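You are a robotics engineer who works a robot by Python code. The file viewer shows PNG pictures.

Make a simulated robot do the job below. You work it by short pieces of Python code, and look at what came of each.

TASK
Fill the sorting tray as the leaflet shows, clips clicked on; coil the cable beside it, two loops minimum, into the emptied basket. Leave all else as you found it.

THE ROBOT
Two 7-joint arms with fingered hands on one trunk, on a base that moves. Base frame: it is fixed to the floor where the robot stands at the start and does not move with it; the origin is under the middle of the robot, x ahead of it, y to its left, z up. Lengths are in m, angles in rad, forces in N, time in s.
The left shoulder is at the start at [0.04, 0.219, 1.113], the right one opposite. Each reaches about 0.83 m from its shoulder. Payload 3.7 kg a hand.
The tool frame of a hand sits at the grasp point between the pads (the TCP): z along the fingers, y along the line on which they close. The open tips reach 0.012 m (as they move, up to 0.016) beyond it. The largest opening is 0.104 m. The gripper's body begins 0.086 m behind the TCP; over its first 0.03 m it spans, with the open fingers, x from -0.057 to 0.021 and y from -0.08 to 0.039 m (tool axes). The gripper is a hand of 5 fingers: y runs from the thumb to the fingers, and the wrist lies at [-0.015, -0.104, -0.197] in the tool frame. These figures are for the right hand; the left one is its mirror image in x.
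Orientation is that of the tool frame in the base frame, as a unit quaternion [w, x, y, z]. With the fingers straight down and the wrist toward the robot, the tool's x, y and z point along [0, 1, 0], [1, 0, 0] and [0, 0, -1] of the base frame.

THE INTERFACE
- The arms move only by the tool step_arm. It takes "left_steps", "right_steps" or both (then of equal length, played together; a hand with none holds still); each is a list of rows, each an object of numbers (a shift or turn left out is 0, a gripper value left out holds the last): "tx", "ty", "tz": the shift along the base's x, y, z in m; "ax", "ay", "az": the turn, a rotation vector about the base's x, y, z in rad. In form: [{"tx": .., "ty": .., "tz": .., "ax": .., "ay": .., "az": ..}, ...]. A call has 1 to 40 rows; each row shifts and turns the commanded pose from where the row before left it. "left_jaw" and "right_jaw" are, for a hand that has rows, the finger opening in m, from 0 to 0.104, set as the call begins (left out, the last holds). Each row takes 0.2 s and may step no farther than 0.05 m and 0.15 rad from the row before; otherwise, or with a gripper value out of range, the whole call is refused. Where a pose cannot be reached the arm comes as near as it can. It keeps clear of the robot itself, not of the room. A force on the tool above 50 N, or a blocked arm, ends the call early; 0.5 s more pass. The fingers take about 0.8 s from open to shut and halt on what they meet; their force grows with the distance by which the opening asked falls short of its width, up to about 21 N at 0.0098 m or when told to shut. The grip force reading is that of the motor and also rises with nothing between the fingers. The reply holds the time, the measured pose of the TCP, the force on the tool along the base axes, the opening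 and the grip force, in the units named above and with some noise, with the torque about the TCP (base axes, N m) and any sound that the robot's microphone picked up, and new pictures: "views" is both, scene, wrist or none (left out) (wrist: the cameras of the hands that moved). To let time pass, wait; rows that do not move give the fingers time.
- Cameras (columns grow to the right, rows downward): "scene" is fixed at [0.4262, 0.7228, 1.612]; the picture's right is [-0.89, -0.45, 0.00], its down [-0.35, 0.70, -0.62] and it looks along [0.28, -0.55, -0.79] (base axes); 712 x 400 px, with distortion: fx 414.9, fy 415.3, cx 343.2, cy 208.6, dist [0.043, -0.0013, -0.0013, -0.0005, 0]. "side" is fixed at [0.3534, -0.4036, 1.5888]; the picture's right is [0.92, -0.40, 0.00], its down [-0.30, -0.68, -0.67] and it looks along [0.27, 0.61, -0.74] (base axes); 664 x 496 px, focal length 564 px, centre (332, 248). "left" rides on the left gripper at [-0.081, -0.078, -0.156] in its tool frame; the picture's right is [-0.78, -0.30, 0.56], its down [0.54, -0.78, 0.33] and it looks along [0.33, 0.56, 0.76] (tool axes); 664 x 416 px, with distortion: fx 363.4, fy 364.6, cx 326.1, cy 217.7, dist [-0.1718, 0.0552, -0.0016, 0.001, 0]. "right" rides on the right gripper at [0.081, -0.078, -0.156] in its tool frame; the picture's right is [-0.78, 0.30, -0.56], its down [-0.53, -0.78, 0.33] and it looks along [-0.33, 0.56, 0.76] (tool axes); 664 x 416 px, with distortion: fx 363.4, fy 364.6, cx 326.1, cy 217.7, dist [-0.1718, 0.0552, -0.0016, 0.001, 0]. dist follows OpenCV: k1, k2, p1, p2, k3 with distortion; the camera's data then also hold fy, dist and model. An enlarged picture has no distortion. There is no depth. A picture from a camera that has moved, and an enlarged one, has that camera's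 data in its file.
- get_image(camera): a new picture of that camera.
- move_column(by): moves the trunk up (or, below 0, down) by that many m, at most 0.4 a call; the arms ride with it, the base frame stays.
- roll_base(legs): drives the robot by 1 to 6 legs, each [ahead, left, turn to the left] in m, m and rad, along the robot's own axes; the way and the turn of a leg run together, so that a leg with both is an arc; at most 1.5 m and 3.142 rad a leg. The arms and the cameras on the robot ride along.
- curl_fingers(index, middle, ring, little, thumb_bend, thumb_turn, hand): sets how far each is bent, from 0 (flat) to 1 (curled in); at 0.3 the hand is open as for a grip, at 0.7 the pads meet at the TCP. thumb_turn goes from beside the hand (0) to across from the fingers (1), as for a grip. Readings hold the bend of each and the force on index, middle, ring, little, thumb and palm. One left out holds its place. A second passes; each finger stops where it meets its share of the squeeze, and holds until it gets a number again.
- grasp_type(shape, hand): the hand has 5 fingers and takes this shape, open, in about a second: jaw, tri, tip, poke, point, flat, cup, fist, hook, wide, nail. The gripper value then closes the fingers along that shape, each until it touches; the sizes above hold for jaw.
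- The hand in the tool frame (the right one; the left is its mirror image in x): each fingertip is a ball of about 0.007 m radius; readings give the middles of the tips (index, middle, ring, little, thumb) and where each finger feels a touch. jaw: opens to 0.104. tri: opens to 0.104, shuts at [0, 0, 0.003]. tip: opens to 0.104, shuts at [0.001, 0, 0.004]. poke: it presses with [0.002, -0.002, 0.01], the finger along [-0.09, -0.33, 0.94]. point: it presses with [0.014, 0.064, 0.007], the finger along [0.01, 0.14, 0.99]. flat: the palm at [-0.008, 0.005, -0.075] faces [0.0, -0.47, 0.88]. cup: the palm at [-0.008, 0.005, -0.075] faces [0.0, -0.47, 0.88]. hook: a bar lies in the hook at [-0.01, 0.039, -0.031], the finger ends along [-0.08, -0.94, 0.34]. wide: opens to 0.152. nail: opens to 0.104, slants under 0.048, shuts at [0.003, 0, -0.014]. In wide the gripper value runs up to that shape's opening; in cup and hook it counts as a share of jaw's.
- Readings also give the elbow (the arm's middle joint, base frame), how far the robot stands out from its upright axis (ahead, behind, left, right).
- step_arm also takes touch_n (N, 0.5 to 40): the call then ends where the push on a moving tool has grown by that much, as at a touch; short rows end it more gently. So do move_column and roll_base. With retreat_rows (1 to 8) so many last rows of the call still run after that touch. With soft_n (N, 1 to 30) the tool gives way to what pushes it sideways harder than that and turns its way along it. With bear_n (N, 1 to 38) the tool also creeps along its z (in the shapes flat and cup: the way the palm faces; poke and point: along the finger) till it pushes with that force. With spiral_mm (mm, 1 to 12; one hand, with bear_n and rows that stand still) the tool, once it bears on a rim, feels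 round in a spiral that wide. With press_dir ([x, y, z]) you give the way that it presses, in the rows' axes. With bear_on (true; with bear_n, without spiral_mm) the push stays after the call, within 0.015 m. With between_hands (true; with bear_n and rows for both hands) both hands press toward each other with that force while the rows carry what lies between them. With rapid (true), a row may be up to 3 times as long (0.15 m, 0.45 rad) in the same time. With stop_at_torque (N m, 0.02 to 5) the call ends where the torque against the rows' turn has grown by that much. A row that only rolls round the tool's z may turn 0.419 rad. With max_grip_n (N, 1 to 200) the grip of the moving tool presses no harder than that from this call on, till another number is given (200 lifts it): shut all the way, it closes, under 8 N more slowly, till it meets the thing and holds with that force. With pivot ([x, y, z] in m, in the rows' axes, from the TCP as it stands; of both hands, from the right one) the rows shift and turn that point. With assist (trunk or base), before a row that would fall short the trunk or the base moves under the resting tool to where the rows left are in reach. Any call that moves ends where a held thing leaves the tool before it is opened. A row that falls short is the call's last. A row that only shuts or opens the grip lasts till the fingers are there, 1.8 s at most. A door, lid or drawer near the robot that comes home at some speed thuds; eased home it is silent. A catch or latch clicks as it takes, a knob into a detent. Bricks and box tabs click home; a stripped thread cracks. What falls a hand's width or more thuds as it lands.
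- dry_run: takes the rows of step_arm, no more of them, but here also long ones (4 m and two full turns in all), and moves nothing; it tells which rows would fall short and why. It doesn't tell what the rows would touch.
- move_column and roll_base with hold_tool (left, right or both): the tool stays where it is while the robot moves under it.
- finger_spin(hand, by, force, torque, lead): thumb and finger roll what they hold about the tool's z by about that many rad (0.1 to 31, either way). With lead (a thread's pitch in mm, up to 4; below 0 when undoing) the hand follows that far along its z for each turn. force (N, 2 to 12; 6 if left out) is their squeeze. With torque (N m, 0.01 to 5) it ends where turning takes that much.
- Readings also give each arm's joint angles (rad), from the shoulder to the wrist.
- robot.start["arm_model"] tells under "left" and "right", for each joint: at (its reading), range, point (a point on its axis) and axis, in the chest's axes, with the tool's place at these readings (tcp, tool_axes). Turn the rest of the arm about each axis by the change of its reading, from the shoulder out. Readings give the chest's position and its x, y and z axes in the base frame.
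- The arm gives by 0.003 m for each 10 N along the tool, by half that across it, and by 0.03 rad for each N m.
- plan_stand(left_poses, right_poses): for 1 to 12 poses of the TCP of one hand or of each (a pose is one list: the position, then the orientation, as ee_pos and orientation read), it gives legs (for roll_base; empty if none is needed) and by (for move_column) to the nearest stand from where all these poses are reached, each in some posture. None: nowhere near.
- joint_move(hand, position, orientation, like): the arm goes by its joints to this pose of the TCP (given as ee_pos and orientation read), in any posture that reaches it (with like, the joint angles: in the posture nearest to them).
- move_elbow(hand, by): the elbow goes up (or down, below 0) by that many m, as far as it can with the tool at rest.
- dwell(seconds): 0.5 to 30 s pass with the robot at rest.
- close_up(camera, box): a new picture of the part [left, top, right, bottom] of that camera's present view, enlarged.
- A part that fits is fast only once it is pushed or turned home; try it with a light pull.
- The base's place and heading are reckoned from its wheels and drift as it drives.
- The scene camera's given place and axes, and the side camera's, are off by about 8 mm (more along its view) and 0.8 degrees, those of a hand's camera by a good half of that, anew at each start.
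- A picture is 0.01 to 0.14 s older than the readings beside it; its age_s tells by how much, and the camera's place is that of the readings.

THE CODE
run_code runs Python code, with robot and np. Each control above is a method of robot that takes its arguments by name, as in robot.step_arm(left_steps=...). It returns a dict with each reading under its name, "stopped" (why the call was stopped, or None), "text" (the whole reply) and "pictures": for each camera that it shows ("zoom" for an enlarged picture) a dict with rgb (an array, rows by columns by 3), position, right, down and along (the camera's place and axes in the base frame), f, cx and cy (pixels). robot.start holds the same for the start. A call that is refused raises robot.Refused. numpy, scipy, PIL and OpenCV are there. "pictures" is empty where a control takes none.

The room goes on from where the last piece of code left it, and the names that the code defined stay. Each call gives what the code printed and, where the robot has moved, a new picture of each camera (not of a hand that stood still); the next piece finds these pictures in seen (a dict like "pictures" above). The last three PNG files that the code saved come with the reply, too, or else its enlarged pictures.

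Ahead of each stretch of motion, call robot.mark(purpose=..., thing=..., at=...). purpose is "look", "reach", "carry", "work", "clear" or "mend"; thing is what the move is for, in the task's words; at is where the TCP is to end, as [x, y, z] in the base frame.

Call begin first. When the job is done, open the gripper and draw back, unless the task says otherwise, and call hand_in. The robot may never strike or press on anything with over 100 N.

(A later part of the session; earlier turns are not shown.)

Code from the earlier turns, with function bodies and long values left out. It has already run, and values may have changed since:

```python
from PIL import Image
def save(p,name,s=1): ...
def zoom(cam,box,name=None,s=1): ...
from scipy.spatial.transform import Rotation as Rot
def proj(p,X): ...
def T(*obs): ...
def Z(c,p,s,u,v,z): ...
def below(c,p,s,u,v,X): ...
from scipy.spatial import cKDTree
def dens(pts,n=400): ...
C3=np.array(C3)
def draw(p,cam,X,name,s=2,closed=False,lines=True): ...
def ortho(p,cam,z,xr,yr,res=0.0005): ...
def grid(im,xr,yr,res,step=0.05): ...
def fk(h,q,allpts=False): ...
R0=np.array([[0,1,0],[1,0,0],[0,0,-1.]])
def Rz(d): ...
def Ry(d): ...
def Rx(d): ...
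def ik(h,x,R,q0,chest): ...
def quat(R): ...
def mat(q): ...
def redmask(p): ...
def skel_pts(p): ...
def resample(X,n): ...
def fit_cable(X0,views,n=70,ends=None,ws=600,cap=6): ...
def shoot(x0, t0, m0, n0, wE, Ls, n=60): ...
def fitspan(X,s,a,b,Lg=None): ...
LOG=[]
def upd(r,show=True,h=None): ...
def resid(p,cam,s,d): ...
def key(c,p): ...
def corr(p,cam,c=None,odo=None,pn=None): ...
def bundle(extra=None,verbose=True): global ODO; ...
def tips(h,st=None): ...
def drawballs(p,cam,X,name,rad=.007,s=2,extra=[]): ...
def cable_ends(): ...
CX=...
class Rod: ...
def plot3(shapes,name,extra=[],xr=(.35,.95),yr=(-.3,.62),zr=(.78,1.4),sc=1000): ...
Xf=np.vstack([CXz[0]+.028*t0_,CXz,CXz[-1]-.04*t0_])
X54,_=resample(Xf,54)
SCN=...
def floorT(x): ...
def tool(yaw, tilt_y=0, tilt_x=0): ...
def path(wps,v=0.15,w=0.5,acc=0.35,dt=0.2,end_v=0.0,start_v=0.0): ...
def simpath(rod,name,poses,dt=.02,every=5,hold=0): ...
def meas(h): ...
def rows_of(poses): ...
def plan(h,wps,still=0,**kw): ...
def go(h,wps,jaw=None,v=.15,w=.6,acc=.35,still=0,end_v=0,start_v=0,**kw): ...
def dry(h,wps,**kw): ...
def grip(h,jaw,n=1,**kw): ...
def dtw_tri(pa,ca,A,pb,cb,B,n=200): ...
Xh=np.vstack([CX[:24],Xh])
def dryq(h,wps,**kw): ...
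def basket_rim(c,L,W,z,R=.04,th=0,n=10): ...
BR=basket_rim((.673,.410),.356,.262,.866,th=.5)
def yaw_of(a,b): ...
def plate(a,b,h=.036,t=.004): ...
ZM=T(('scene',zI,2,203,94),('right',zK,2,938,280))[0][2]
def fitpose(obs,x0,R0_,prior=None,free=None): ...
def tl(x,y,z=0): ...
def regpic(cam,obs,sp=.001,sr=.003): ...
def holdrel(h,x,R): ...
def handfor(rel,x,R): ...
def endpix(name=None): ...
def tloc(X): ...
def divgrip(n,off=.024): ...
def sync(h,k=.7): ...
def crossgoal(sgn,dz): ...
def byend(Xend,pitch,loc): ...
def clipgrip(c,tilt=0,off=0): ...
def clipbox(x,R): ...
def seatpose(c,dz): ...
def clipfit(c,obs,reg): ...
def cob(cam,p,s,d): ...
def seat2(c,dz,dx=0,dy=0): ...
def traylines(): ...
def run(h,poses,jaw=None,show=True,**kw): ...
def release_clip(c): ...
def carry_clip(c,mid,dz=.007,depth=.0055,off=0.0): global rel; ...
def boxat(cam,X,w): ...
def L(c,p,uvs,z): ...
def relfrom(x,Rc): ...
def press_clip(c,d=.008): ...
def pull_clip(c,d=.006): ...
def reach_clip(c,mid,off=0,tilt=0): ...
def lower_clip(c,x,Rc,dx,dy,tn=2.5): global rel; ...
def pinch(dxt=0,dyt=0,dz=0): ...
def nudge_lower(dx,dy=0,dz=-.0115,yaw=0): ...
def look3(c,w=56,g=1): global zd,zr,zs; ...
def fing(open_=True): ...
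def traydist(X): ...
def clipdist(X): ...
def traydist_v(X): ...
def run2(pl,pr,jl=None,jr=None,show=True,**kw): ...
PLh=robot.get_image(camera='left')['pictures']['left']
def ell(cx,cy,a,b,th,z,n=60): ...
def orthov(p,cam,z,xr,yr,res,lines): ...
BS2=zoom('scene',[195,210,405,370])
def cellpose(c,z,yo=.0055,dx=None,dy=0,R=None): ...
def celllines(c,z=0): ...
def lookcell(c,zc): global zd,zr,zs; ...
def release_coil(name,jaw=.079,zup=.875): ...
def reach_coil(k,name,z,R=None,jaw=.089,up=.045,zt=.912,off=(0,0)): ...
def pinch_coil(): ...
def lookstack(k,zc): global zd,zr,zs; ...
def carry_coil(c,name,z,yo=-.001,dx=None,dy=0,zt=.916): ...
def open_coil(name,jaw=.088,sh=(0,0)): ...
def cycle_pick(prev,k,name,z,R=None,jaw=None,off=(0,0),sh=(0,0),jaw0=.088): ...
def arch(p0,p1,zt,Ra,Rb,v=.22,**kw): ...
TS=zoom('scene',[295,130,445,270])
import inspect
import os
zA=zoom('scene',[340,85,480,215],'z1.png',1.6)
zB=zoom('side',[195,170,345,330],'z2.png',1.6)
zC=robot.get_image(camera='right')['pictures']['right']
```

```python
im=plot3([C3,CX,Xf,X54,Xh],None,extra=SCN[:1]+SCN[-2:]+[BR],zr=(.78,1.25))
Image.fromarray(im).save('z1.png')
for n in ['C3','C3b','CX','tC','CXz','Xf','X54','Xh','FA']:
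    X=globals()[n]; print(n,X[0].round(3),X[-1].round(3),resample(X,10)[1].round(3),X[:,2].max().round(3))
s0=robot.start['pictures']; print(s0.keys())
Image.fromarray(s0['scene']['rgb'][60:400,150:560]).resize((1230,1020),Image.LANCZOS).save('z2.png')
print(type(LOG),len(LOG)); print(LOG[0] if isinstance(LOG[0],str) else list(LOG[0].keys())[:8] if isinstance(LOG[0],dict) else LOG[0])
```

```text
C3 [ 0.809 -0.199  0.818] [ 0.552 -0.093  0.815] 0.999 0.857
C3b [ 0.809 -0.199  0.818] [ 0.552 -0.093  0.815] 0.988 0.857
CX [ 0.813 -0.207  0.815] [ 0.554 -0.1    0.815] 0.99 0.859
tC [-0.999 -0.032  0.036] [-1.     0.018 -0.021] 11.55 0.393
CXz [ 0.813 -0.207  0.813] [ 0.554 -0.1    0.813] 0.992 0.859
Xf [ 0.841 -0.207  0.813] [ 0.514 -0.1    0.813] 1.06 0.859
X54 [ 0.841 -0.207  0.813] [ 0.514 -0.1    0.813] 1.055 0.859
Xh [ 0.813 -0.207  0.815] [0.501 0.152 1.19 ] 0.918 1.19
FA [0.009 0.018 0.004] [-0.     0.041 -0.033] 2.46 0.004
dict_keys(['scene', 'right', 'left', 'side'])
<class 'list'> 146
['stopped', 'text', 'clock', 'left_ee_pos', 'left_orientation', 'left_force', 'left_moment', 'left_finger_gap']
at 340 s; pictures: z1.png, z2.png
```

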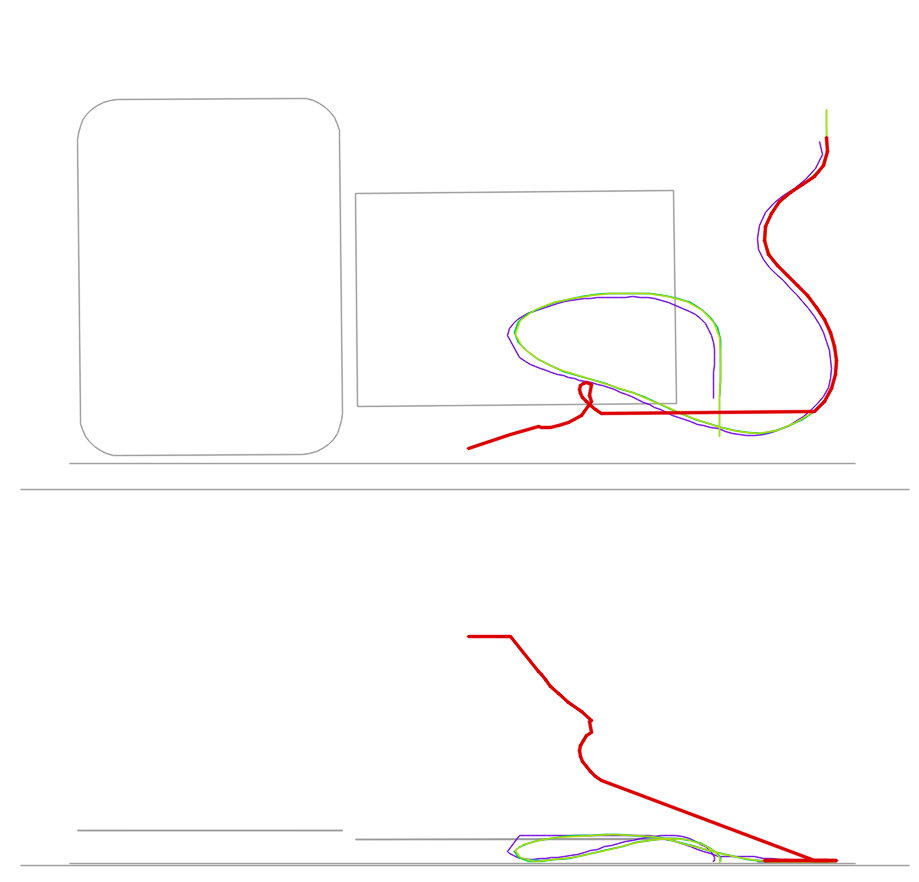

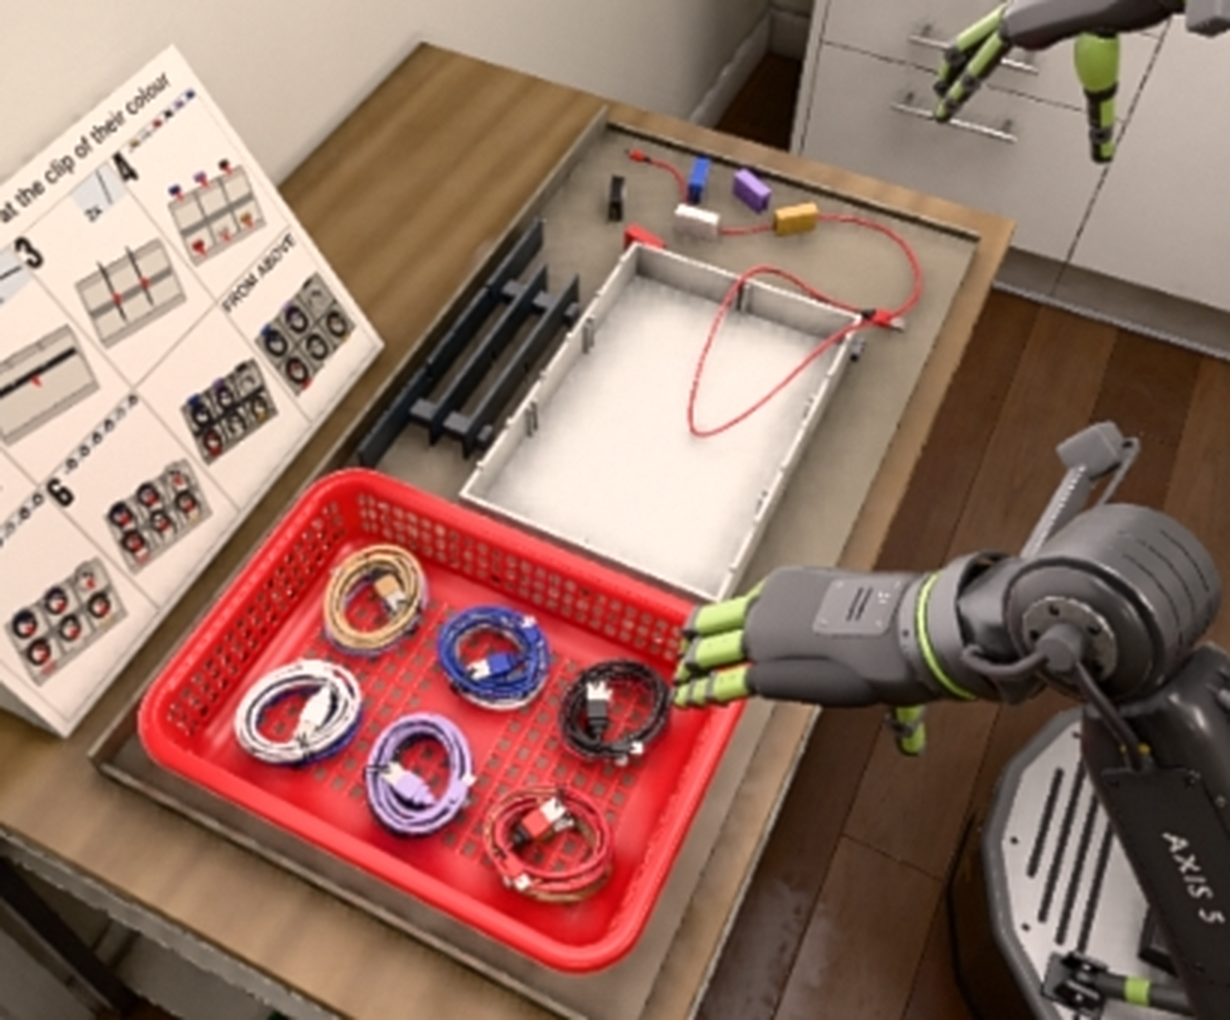

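```python
for i,l in enumerate(LOG[:16]):
    print(i,round(l['clock'],1),'L',np.round(l['left_ee_pos'],3),np.round(Rot.from_matrix(mat(l['left_orientation'])@R0.T).as_euler('xyz',degrees=True),0),l['left_finger_gap'],'R',np.round(l['right_ee_pos'],3),np.round(Rot.from_matrix(mat(l['right_orientation'])@R0.T).as_euler('xyz',degrees=True),0),l['right_finger_gap'],l['right_shape'],l.get('robot x, y, heading'),list(l['pictures'].keys()) if 'pictures' in l else None)
ims=[]
for n in ['H1','H2','H3','z3','z4','z_r5','z_r6']:
    p=globals()[n]; print(n,np.round(p['position'],3),p['rgb'].shape,round(p['f']))
for k,n in enumerate(['H1','H2','H3']): save(globals()[n],f'z{k+1}.png',1.5)
```

```text
0 2.4 L [0.622 0.555 0.991] [-0.  0. -0.] 0.1035 R [0.641 0.065 1.034] [-0.  0. -0.] 0.1036 jaw [0.1695, 0.1676, -0.0] None
1 3.3 L [0.622 0.555 0.991] [-0.  0. -0.] 0.1035 R [0.641 0.065 1.034] [-0.  0. -0.] 0.1021 tri [0.1695, 0.1676, -0.0] None
2 9.2 L [0.621 0.555 0.99 ] [-0.  0. -0.] 0.1035 R [ 0.613 -0.1    0.969] [  0.  -0. 100.] 0.1021 tri [0.1695, 0.1676, -0.0] None
3 11.6 L [0.621 0.555 0.99 ] [-0.  0. -0.] 0.1035 R [ 0.613 -0.108  0.869] [-20.  -9. 117.] 0.0226 tri [0.1695, 0.1676, -0.0] None
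4 13.1 L [0.621 0.555 0.99 ] [-0.  0. -0.] 0.1035 R [ 0.622 -0.098  0.83 ] [-20.  -9. 117.] 0.0226 tri [0.1695, 0.1676, -0.0] None
5 14.6 L [0.621 0.555 0.99 ] [-0.  0. -0.] 0.1035 R [ 0.622 -0.098  0.83 ] [-20.  -9. 117.] 0.0002 tri [0.1695, 0.1676, -0.0] None
6 17.4 L [0.621 0.555 0.99 ] [-0.  0. -0.] 0.1035 R [0.645 0.    0.991] [-10.  -5. 101.] 0.0002 tri [0.1695, 0.1676, -0.0] None
7 21.4 L [0.622 0.556 0.989] [-0.  0. -0.] 0.1035 R [0.501 0.152 1.19 ] [ 0.  0. 35.] 0.0002 tri [0.1695, 0.1676, -0.0] None
8 24.3 L [0.622 0.556 0.989] [-0.  0. -0.] 0.1035 R [0.478 0.254 0.985] [10.  1. -5.] 0.0002 tri [0.1695, 0.1676, -0.0] None
9 26.9 L [0.622 0.556 0.989] [-0.  0. -0.] 0.1035 R [0.478 0.314 0.851] [ 29.  -5. -26.] 0.0002 tri [0.1695, 0.1676, -0.0] None
10 29.4 L [0.622 0.556 0.989] [-0.  0. -0.] 0.1035 R [0.475 0.352 0.826] [ 45.   4. -31.] 0.0002 tri [0.1695, 0.1676, -0.0] None
11 31.8 L [0.621 0.556 0.989] [-0.  0. -0.] 0.1035 R [0.476 0.352 0.824] [ 45.   4. -31.] 0.0071 tri [0.1695, 0.1676, -0.0] None
12 34.6 L [0.622 0.556 0.989] [-0.  0. -0.] 0.1035 R [0.56 0.23 0.96] [8. 0. 0.] 0.0065 tri [0.1695, 0.1676, -0.0] None
13 37.3 L [0.622 0.556 0.989] [-0.  0. -0.] 0.1035 R [0.851 0.107 0.885] [0. 0. 0.] 0.016 tri [0.1695, 0.1676, -0.0] None
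14 38.9 L [0.622 0.556 0.989] [-0.  0. -0.] 0.1035 R [0.853 0.109 0.84 ] [0. 0. 0.] 0.0128 tri [0.1695, 0.1676, -0.0] None
15 41.2 L [0.622 0.556 0.989] [-0.  0. -0.] 0.1035 R [0.852 0.108 0.842] [0. 0. 1.] 0.0014 tri [0.1695, 0.1676, -0.0] None
H1 [ 0.353 -0.404  1.589] (496, 664, 3) 3109
H2 [0.545 0.475 1.146] (415, 664, 3) 1132
H3 [0.426 0.723 1.612] (398, 712, 3) 2551
z3 [ 0.556 -0.108  1.123] (415, 664, 3) 960
z4 [0.426 0.723 1.612] (398, 712, 3) 3691
z_r5 [0.773 0.187 1.043] (415, 664, 3) 507
z_r6 [0.773 0.187 1.043] (415, 664, 3) 1059
at 340 s; pictures: z1.png, z2.png, z3.png
```

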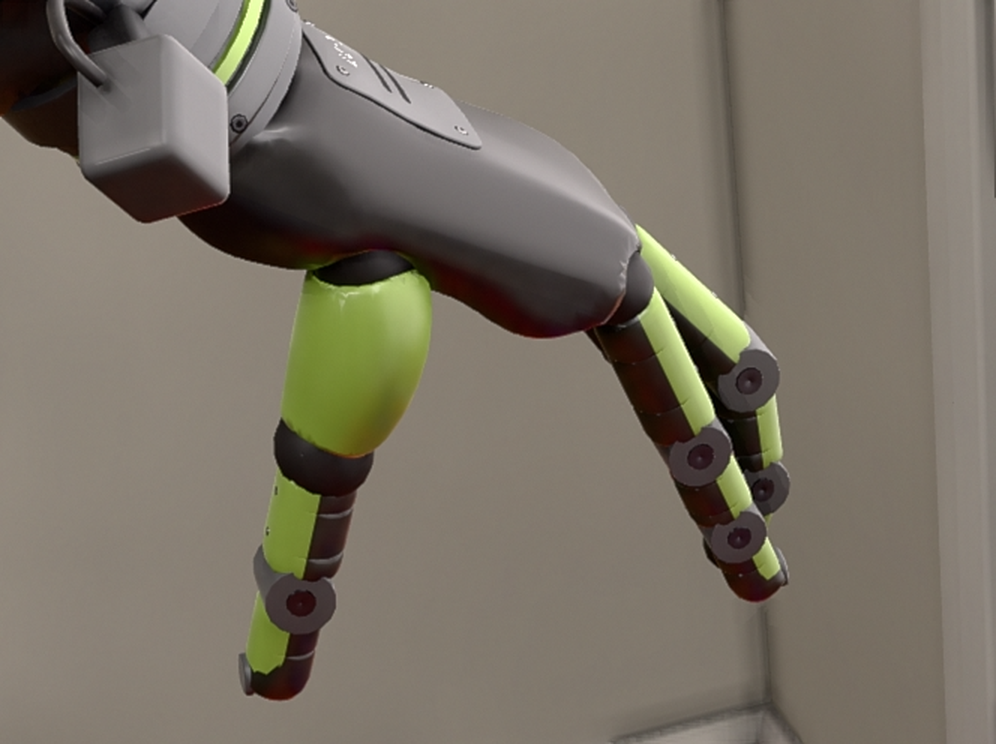

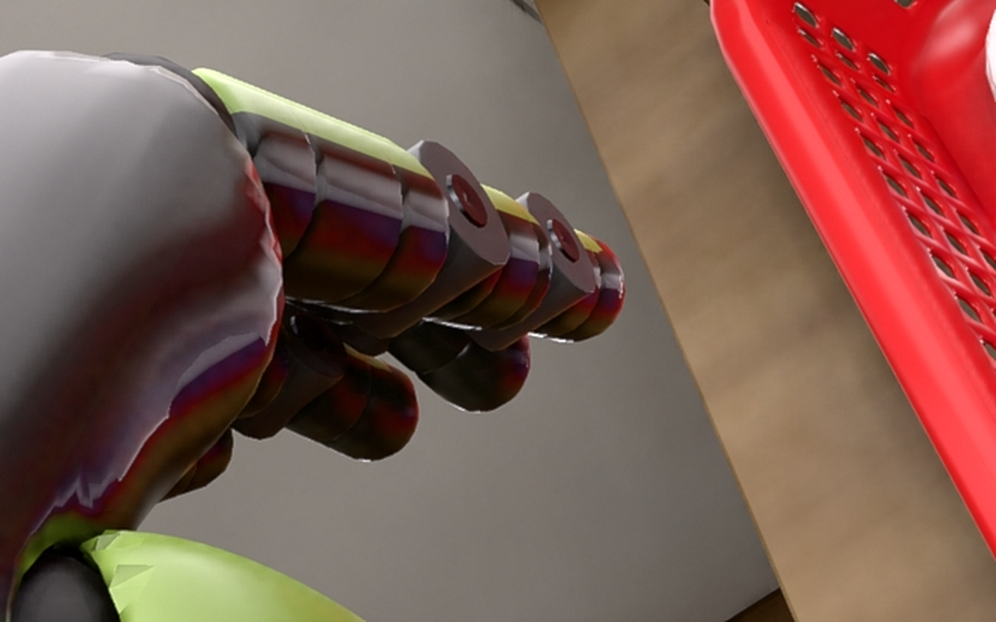

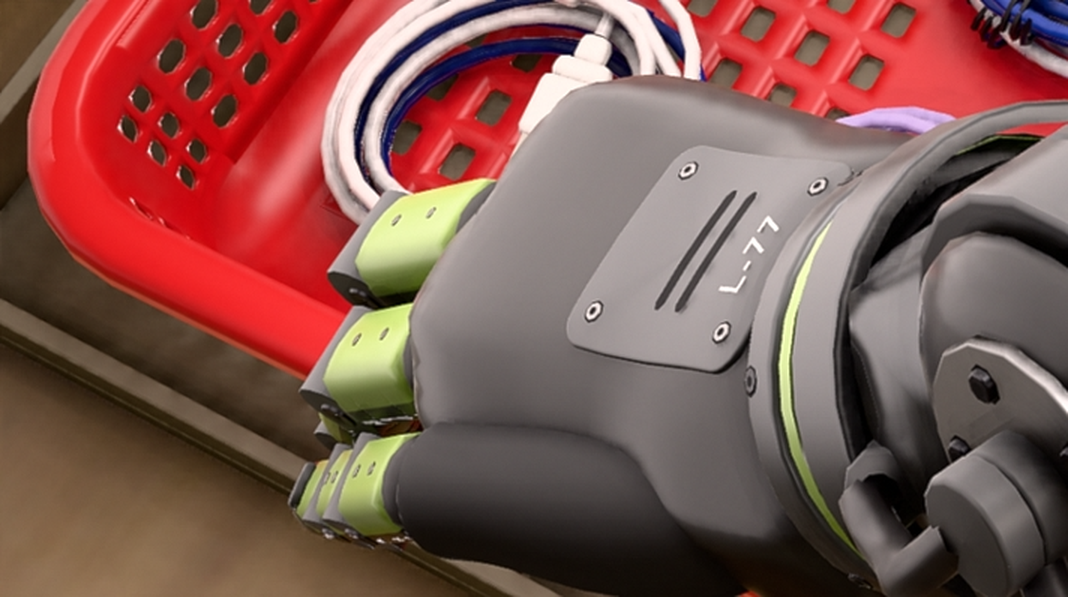

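```python
def haspic(v,d=0):
    if isinstance(v,dict):
        if 'rgb' in v: return [v]
        if d<2: return sum([haspic(x,d+1) for x in v.values()],[])
    if isinstance(v,(list,tuple)) and d<2 and len(v)<400: return sum([haspic(x,d+1) for x in v],[])
    return []
for k,v in list(globals().items()):
    if k.startswith('__'): continue
    if isinstance(v,(dict,list,tuple)) and not (isinstance(v,dict) and 'rgb' in v):
        h=haspic(v)
        if h: print(k,len(h),[np.round(p['position'],2).tolist() for p in h[:4]])
print(np.round(Xh,3))
```

```text
seen 4 [[0.43, 0.72, 1.61], [0.58, -0.2, 1.09], [0.49, 0.21, 1.0], [0.35, -0.4, 1.59]]
S0 4 [[0.43, 0.72, 1.61], [0.4, -0.02, 1.19], [0.38, 0.31, 1.15], [0.35, -0.4, 1.59]]
OBS 196 [[0.35, -0.4, 1.59], [0.35, -0.4, 1.59], [0.35, -0.4, 1.59], [0.35, -0.4, 1.59]]
ST 4 [[0.43, 0.72, 1.61], [0.4, -0.02, 1.19], [0.38, 0.31, 1.15], [0.35, -0.4, 1.59]]
ob 6 [[0.43, 0.72, 1.61], [0.43, 0.72, 1.61], [0.43, 0.72, 1.61], [0.43, 0.72, 1.61]]
ps 2 [[0.43, 0.72, 1.61], [0.35, -0.4, 1.59]]
s0 4 [[0.43, 0.72, 1.61], [0.4, -0.02, 1.19], [0.38, 0.31, 1.15], [0.35, -0.4, 1.59]]
ob2 5 [[0.47, 0.29, 1.02], [0.47, 0.29, 1.02], [0.47, 0.29, 1.02], [0.47, 0.29, 1.02]]
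[[ 0.813 -0.207  0.815]
 [ 0.799 -0.207  0.816]
 [ 0.785 -0.204  0.816]
 [ 0.774 -0.194  0.816]
 [ 0.766 -0.183  0.816]
 [ 0.758 -0.171  0.816]
 [ 0.748 -0.16   0.816]
 [ 0.737 -0.151  0.816]
 [ 0.724 -0.146  0.816]
 [ 0.709 -0.144  0.816]
 [ 0.696 -0.149  0.816]
 [ 0.684 -0.157  0.816]
 [ 0.674 -0.167  0.816]
 [ 0.664 -0.178  0.816]
 [ 0.654 -0.188  0.816]
 [ 0.643 -0.197  0.816]
 [ 0.63  -0.204  0.816]
 [ 0.617 -0.21   0.816]
 [ 0.604 -0.215  0.816]
 [ 0.59  -0.217  0.816]
 [ 0.575 -0.216  0.816]
 [ 0.561 -0.212  0.816]
 [ 0.549 -0.204  0.816]
 [ 0.539 -0.194  0.816]
 [ 0.537  0.018  0.948]
 [ 0.54   0.025  0.956]
 [ 0.545  0.029  0.965]
 [ 0.548  0.034  0.973]
 [ 0.553  0.037  0.981]
 [ 0.557  0.039  0.99 ]
 [ 0.561  0.04   0.999]
 [ 0.564  0.039  1.008]
 [ 0.567  0.037  1.016]
 [ 0.567  0.033  1.024]
 [ 0.566  0.028  1.03 ]
 [ 0.555  0.031  1.047]
 [ 0.548  0.029  1.05 ]
 [ 0.535  0.039  1.064]
 [ 0.528  0.051  1.08 ]
 [ 0.524  0.062  1.095]
 [ 0.523  0.069  1.106]
 [ 0.522  0.075  1.118]
 [ 0.522  0.079  1.127]
 [ 0.523  0.081  1.13 ]
 [ 0.515  0.11   1.19 ]
 [ 0.501  0.152  1.19 ]]
at 340 s; pictures: none, as the robot has not moved
```

```python
print(ZM)
cS=robot.get_image(camera='scene')['pictures']['scene']; cD=robot.get_image(camera='side')['pictures']['side']; cL=robot.get_image(camera='left')['pictures']['left']; cR=zC
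cD1=zB; cS1=zA
cD2=zoom('side',[255,255,495,490],'z1.png',1.6)
cS2=zoom('scene',[360,170,500,300],'z2.png',1.6)
for n in ['TS','TD','BS2','BD2','BS','BD','PB3','PB3b','PLg','PLh','PLf','PL','PB1','PB2','A1','A2','A3','zs37']:
    p=globals()[n]; print(n,np.round(p['position'],3),np.round(p['along'],2),round(p['f']))
```

```text
0.809549186561713
TS [0.426 0.723 1.612] [ 0.28 -0.55 -0.79] 1182
TD [ 0.353 -0.404  1.589] [ 0.27  0.61 -0.74] 1399
BS2 [0.426 0.723 1.612] [ 0.28 -0.55 -0.79] 1038
BD2 [ 0.353 -0.404  1.589] [ 0.27  0.61 -0.74] 2204
BS [0.426 0.723 1.612] [ 0.28 -0.55 -0.79] 1038
BD [ 0.353 -0.404  1.589] [ 0.27  0.61 -0.74] 2204
PB3 [0.47  0.29  1.009] [ 0.55 -0.38 -0.74] 571
PB3b [0.47  0.29  1.009] [ 0.55 -0.38 -0.74] 363
PLg [0.467 0.462 0.99 ] [ 0.63 -0.15 -0.76] 363
PLh [0.465 0.46  1.043] [ 0.63 -0.16 -0.76] 363
PLf [0.545 0.475 1.146] [ 0.56  0.33 -0.76] 363
PL [0.678 0.293 1.031] [ 0.56 -0.33 -0.76] 1052
PB1 [0.678 0.293 1.031] [ 0.56 -0.33 -0.76] 658
PB2 [0.473 0.295 1.03 ] [ 0.54 -0.39 -0.75] 571
A1 [0.426 0.723 1.612] [ 0.28 -0.55 -0.79] 2665
A2 [ 0.353 -0.404  1.589] [ 0.27  0.61 -0.74] 3372
A3 [0.545 0.475 1.146] [ 0.56  0.33 -0.76] 731
zs37 [0.426 0.723 1.612] [ 0.28 -0.55 -0.79] 2368
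at 340 s; pictures: z1.png, z2.png
```

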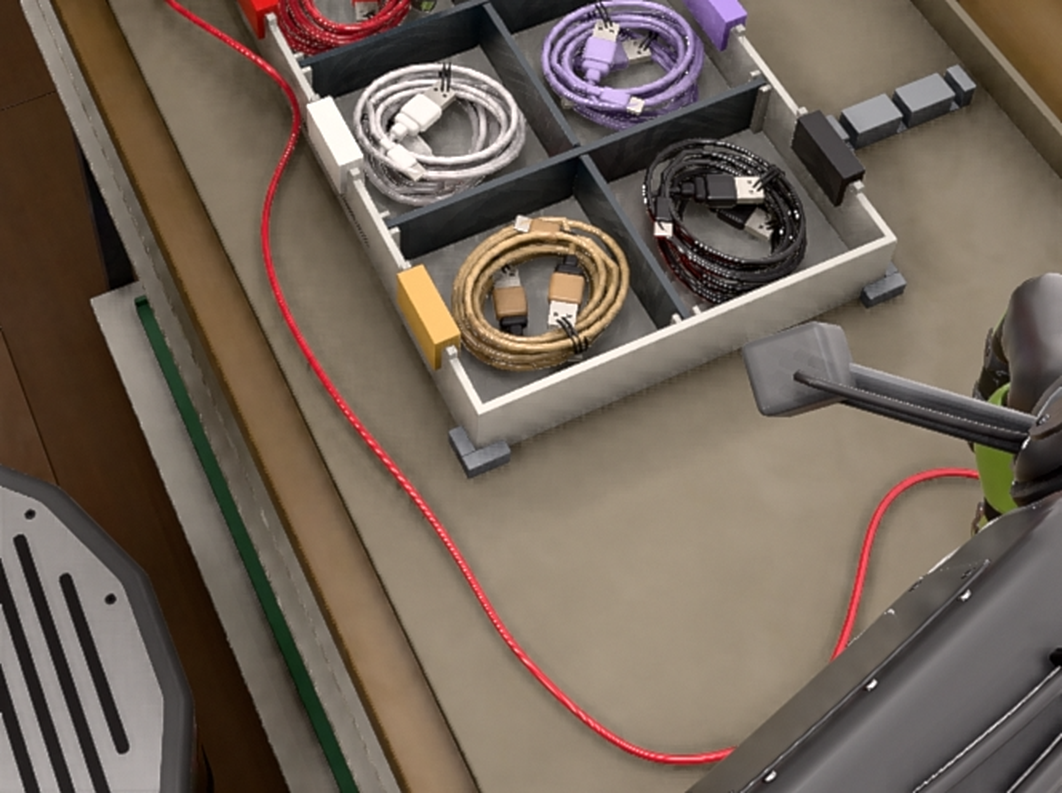

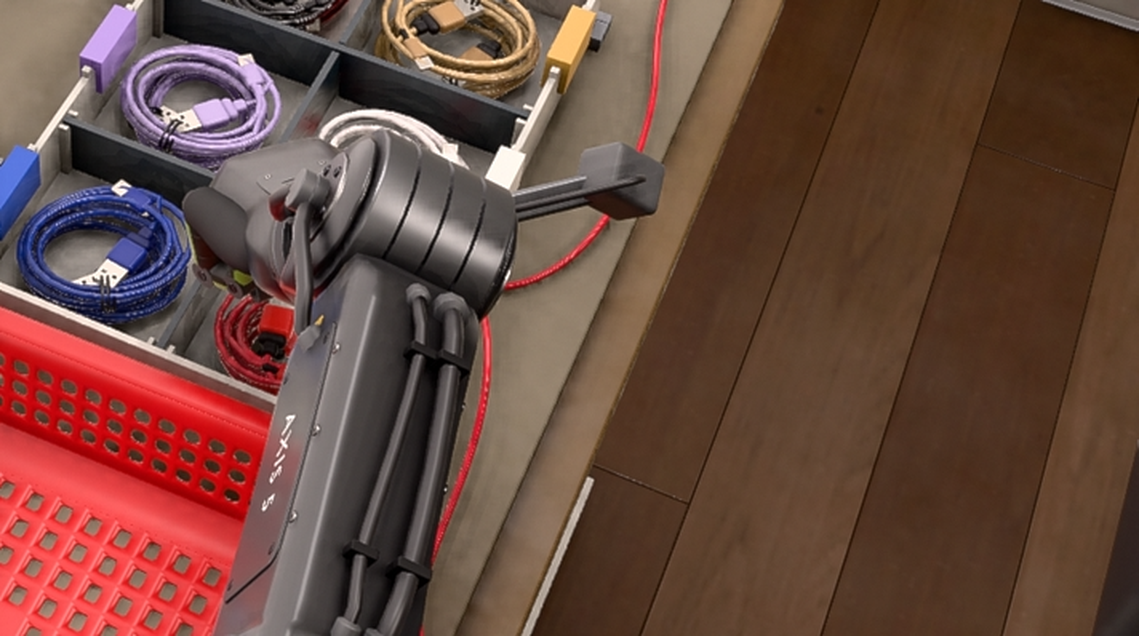

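```python
save(TS,'z1.png',1.6); save(BS2,'z2.png',1.6); save(PLh,'z3.png',1.6)
```

```text
at 340 s; pictures: z1.png, z2.png, z3.png
```

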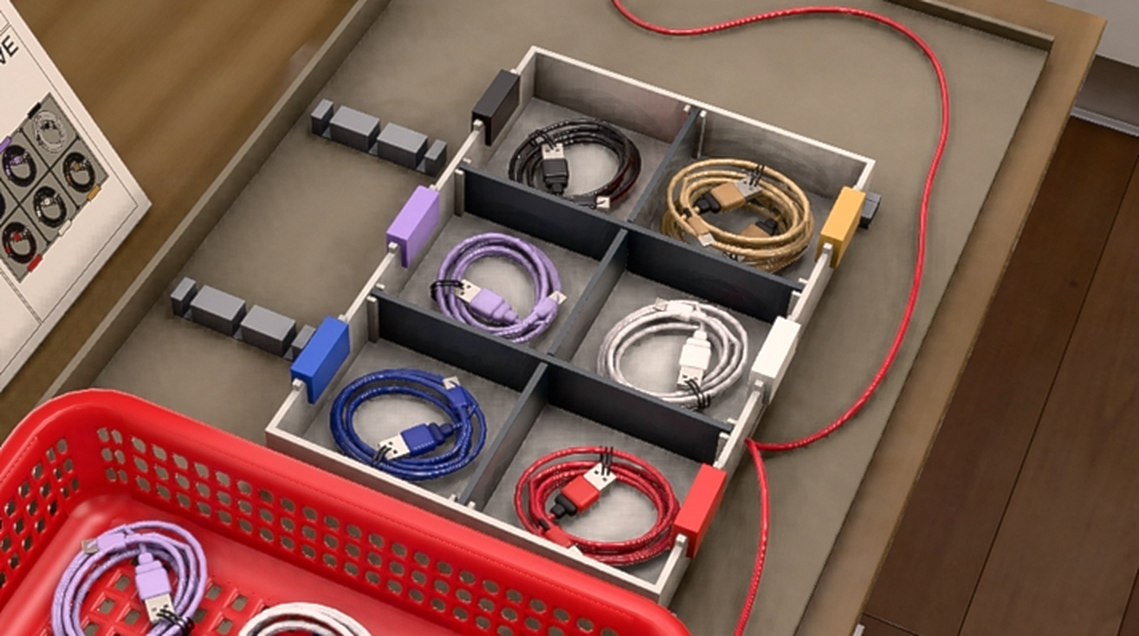

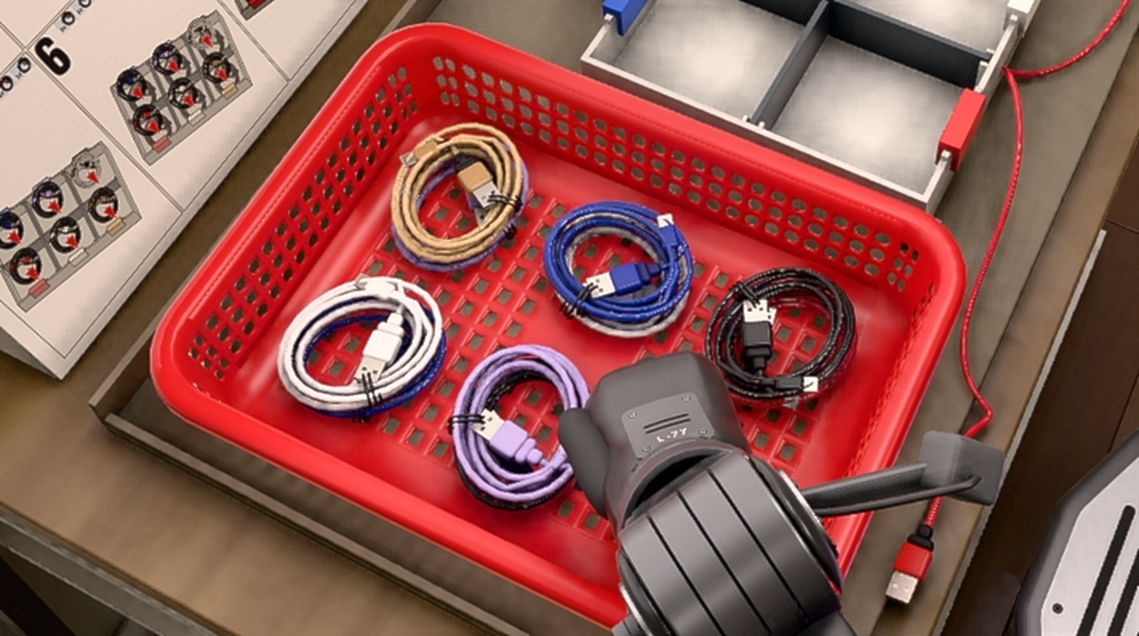

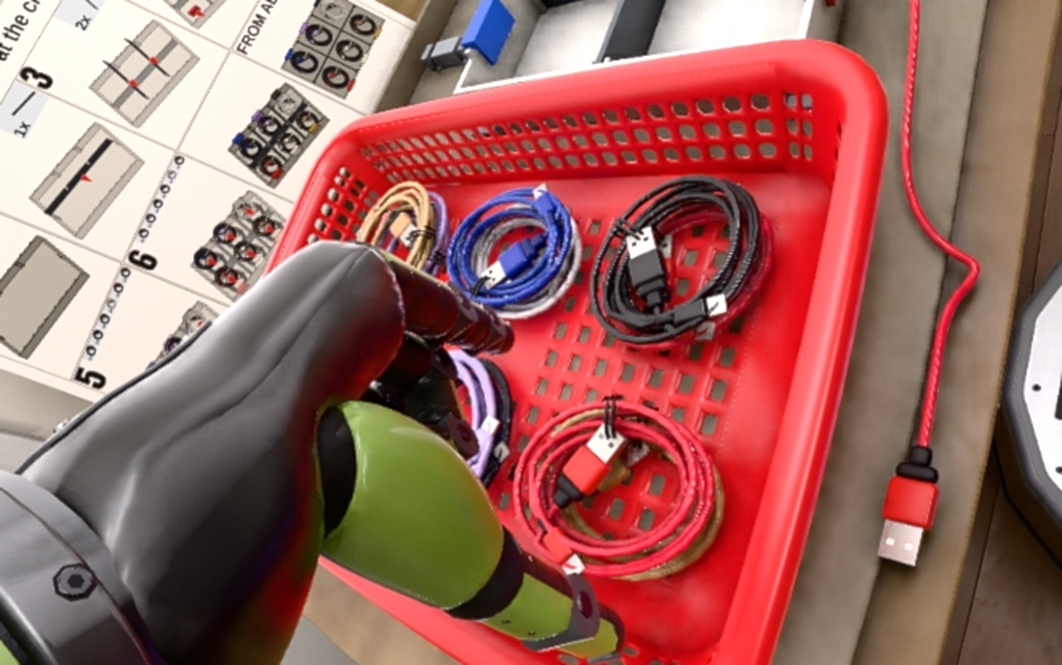

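```python
def fit_cable2(X0,views,n=106,ws=300,cap=6,zf=.8112,ends=None,nit=10):
    X,_=resample(X0,n); trees=[(corr(p,c),skel_pts(p),w) for c,p,w in views]; trees=[(q,s,cKDTree(s),w) for q,s,w in trees]
    from scipy.sparse import lil_matrix
    for it in range(nit):
        tg=[]
        for q,s,t,w in trees:
            uv=proj(q,X); d,j=t.query(uv,k=3); H,W=q['rgb'].shape[:2]; dep=(X-q['position'])@q['along']; mm=dep/q['f']*1000
            ok=(d[:,0]*mm<cap*(1 if it<nit//2 else .4))&(uv[:,0]>3)&(uv[:,1]>3)&(uv[:,0]<W-3)&(uv[:,1]<H-3)&(dep>.05)
            tt=np.gradient(uv,axis=0); nn=np.stack([-tt[:,1],tt[:,0]],1); nn/=np.linalg.norm(nn,axis=1)[:,None]+1e-9
            tg.append((q,s[j].mean(1),nn,ok*mm*w))
        # linearised least squares
        A=[];b=[]
        for q,m,nn,wt in tg:
            r0=((proj(q,X)-m)*nn).sum(1)*wt; J=np.stack([(((proj(q,X+1e-5*np.eye(3)[c])-m)*nn).sum(1)*wt-r0)/1e-5 for c in range(3)],1)
            M=np.zeros((n,n,3)); M[np.arange(n),np.arange(n)]=J; A.append(M.reshape(n,-1)); b.append(-r0)
        D3=np.kron(np.diff(np.eye(n),3,axis=0),np.eye(3)); A.append(ws*D3); b.append(-ws*D3@X.ravel())
        A.append(60*np.eye(3*n)); b.append(np.zeros(3*n))
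        zfl=np.where(X[:,0]<.485,zf-.0025,zf); low=np.nonzero(X[:,2]<zfl)[0]; M=np.zeros((len(low),3*n)); M[np.arange(len(low)),3*low+2]=1500; A.append(M); b.append(1500*(zfl-X[:,2])[low])
        if ends is not None:
            M=np.zeros((6,3*n)); M[:3,:3]=np.eye(3); M[3:,-3:]=np.eye(3); A.append(2000*M); b.append(2000*(ends-X[[0,-1]]).ravel())
        X=X+np.linalg.lstsq(np.vstack(A),np.concatenate(b),rcond=None)[0].reshape(-1,3); X,Ln=resample(X,n)
    return X,Ln
# traces (display px at 1.6x)
trS=[(700,31),(780,13),(840,10),(900,27),(935,62),(945,110),(935,165),(923,220),(918,280),(905,330),(880,380),(840,422),(800,443),(765,447),(751,441),(758,460),(766,500),(762,550),(750,600)]
pS=[Z('scene',TS,1.6,u,v,.8113) for u,v in trS]
print(np.round(pS,3))
trD=[(735,750),(670,758),(600,730),(540,678),(490,612),(450,545),(400,477),(350,415),(300,342),(272,275),(267,220),(280,170),(296,125),(290,90),(260,62),(210,28),(170,2)]
R_,e_=dtw_tri(cD2,'side',np.array(trD)/1.6,TS,'scene',np.array(trS)/1.6,n=200)
print(np.round(R_[::10],3),np.round(e_[::10]*1000,1))
```

```text
[[ 0.688 -0.154  0.811]
 [ 0.649 -0.194  0.811]
 [ 0.616 -0.214  0.811]
 [ 0.576 -0.216  0.811]
 [ 0.546 -0.195  0.811]
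 [ 0.528 -0.157  0.811]
 [ 0.518 -0.109  0.811]
 [ 0.511 -0.063  0.811]
 [ 0.499 -0.017  0.811]
 [ 0.493  0.021  0.811]
 [ 0.494  0.061  0.811]
 [ 0.504  0.098  0.811]
 [ 0.518  0.121  0.811]
 [ 0.534  0.132  0.811]
 [ 0.542  0.132  0.811]
 [ 0.534  0.142  0.811]
 [ 0.521  0.163  0.811]
 [ 0.512  0.193  0.811]
 [ 0.506  0.223  0.811]]
[[ 0.583 -0.215  0.814]
 [ 0.563 -0.209  0.812]
 [ 0.547 -0.196  0.811]
 [ 0.536 -0.179  0.811]
 [ 0.528 -0.159  0.809]
 [ 0.523 -0.139  0.81 ]
 [ 0.519 -0.118  0.812]
 [ 0.517 -0.097  0.817]
 [ 0.513 -0.074  0.818]
 [ 0.508 -0.05   0.817]
 [ 0.502 -0.027  0.819]
 [ 0.497 -0.004  0.823]
 [ 0.493  0.021  0.825]
 [ 0.498  0.065  0.797]
 [ 0.501  0.088  0.808]
 [ 0.514  0.114  0.811]
 [ 0.534  0.135  0.815]
 [ 0.539  0.15   0.836]
 [ 0.528  0.17   0.849]
 [ 0.515  0.195  0.851]] [0.7 0.6 0.4 0.4 0.2 0.2 0.1 0.2 0.1 0.1 0.1 0.1 0.  0.  0.1 0.2 0.5 1.2 0.3 0.2]
at 340 s; pictures: none, as the robot has not moved
```

```python
g1=Xf[Xf[:,0]>0][:27].copy(); g1[:,2]=.8113; print(g1[[0,1,2,3,-1]])
bigtip=T(('scene',BS2,1.6,899,601),('side',cD1,1.6,270,104),('left',PLh,1.6,897,562)); print(bigtip)
bigrear=T(('scene',BS2,1.6,927,526),('side',cD1,1.6,300,165),('left',PLh,1.6,922,448)); print(bigrear)
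kink=T(('scene',BS2,1.6,989,415),('side',cD1,1.6,343,301),('left',PLh,1.6,976,268)); print(kink)
smtip=T(('scene',cS1,1.6,313,127),('right',cR,2,755,545)); smrear=T(('scene',cS1,1.6,358,138),('right',cR,2,714,561)); print(smtip,smrear)
g=np.array([smtip[0],smrear[0],*Xf[3:26].copy(),[.528,-.157,.8113],[.518,-.109,.8113],[.511,-.063,.8113],[.499,-.017,.8113],[.493,.021,.8113],[.494,.061,.8113],[.504,.098,.8113],[.517,.121,.812],[.531,.134,.816],[.539,.145,.828],[.534,.16,.838],[.522,.18,.84],[.512,.21,.835],[.505,.25,.825],[.499,.29,.815],[.49,.32,.8113],[.478,.338,.811],kink[0],[.472,.37,.81],bigrear[0],bigtip[0]])
g[2:25,2]=.8113; print(np.round(g[22:28],3))
views=[('scene',TS,1),('scene',BS2,1),('scene',cS1,1),('side',cD1,1),('side',cD2,1),('left',cL,.5),('left',PLh,.5),('right',cR,.5)]
CN,LN=fit_cable2(g,views,ws=250,ends=np.array([smtip[0],bigtip[0]]),cap=8); print(LN); print(np.round(CN[::3],3))
draw(cD1,'side',CN,'z1.png',s=1.6); draw(cL,'left',CN,'z2.png',s=1.6); draw(TS,'scene',CN,'z3.png',s=1.6)
```

```text
[[ 0.841  -0.2069  0.8113]
 [ 0.813  -0.2069  0.8113]
 [ 0.7986 -0.2074  0.8113]
 [ 0.7848 -0.2037  0.8113]
 [ 0.524  -0.1698  0.8113]]
(array([0.4722, 0.455 , 0.8153]), [0.0005802259460635202, 0.001090444057555132, 0.0005257379596606134])
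(array([0.4738, 0.4151, 0.8156]), [0.0002684049803700876, 0.0004167588656467901, 0.0006793570568340351])
(array([0.4686, 0.3427, 0.8091]), [0.000610751654481871, 0.0003192779614950714, 0.0007753290819299297])
(array([ 0.8461, -0.2071,  0.8096]), [0.0007958681423678673, 0.0007958681423680823]) (array([ 0.815 , -0.2071,  0.8121]), [0.0004334781638538081, 0.00043347816385361725])
[[ 0.549 -0.204  0.811]
 [ 0.539 -0.194  0.811]
 [ 0.53  -0.183  0.811]
 [ 0.528 -0.157  0.811]
 [ 0.518 -0.109  0.811]
 [ 0.511 -0.063  0.811]]
1.0747358218128955
[[ 0.846 -0.207  0.81 ]
 [ 0.816 -0.207  0.812]
 [ 0.786 -0.203  0.811]
 [ 0.766 -0.18   0.811]
 [ 0.747 -0.156  0.811]
 [ 0.719 -0.144  0.811]
 [ 0.691 -0.154  0.811]
 [ 0.668 -0.175  0.811]
 [ 0.646 -0.196  0.812]
 [ 0.619 -0.211  0.813]
 [ 0.589 -0.215  0.815]
 [ 0.56  -0.208  0.812]
 [ 0.539 -0.186  0.811]
 [ 0.527 -0.158  0.811]
 [ 0.52  -0.128  0.814]
 [ 0.517 -0.097  0.815]
 [ 0.512 -0.067  0.816]
 [ 0.505 -0.038  0.819]
 [ 0.498 -0.008  0.821]
 [ 0.494  0.023  0.821]
 [ 0.495  0.053  0.814]
 [ 0.499  0.083  0.811]
 [ 0.511  0.111  0.811]
 [ 0.531  0.134  0.815]
 [ 0.539  0.15   0.837]
 [ 0.526  0.173  0.85 ]
 [ 0.513  0.2    0.849]
 [ 0.505  0.228  0.839]
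 [ 0.503  0.257  0.827]
 [ 0.501  0.286  0.817]
 [ 0.495  0.315  0.813]
 [ 0.476  0.339  0.811]
 [ 0.475  0.365  0.814]
 [ 0.474  0.395  0.822]
 [ 0.475  0.425  0.821]
 [ 0.472  0.455  0.815]]
at 340 s; pictures: z1.png, z2.png, z3.png
```

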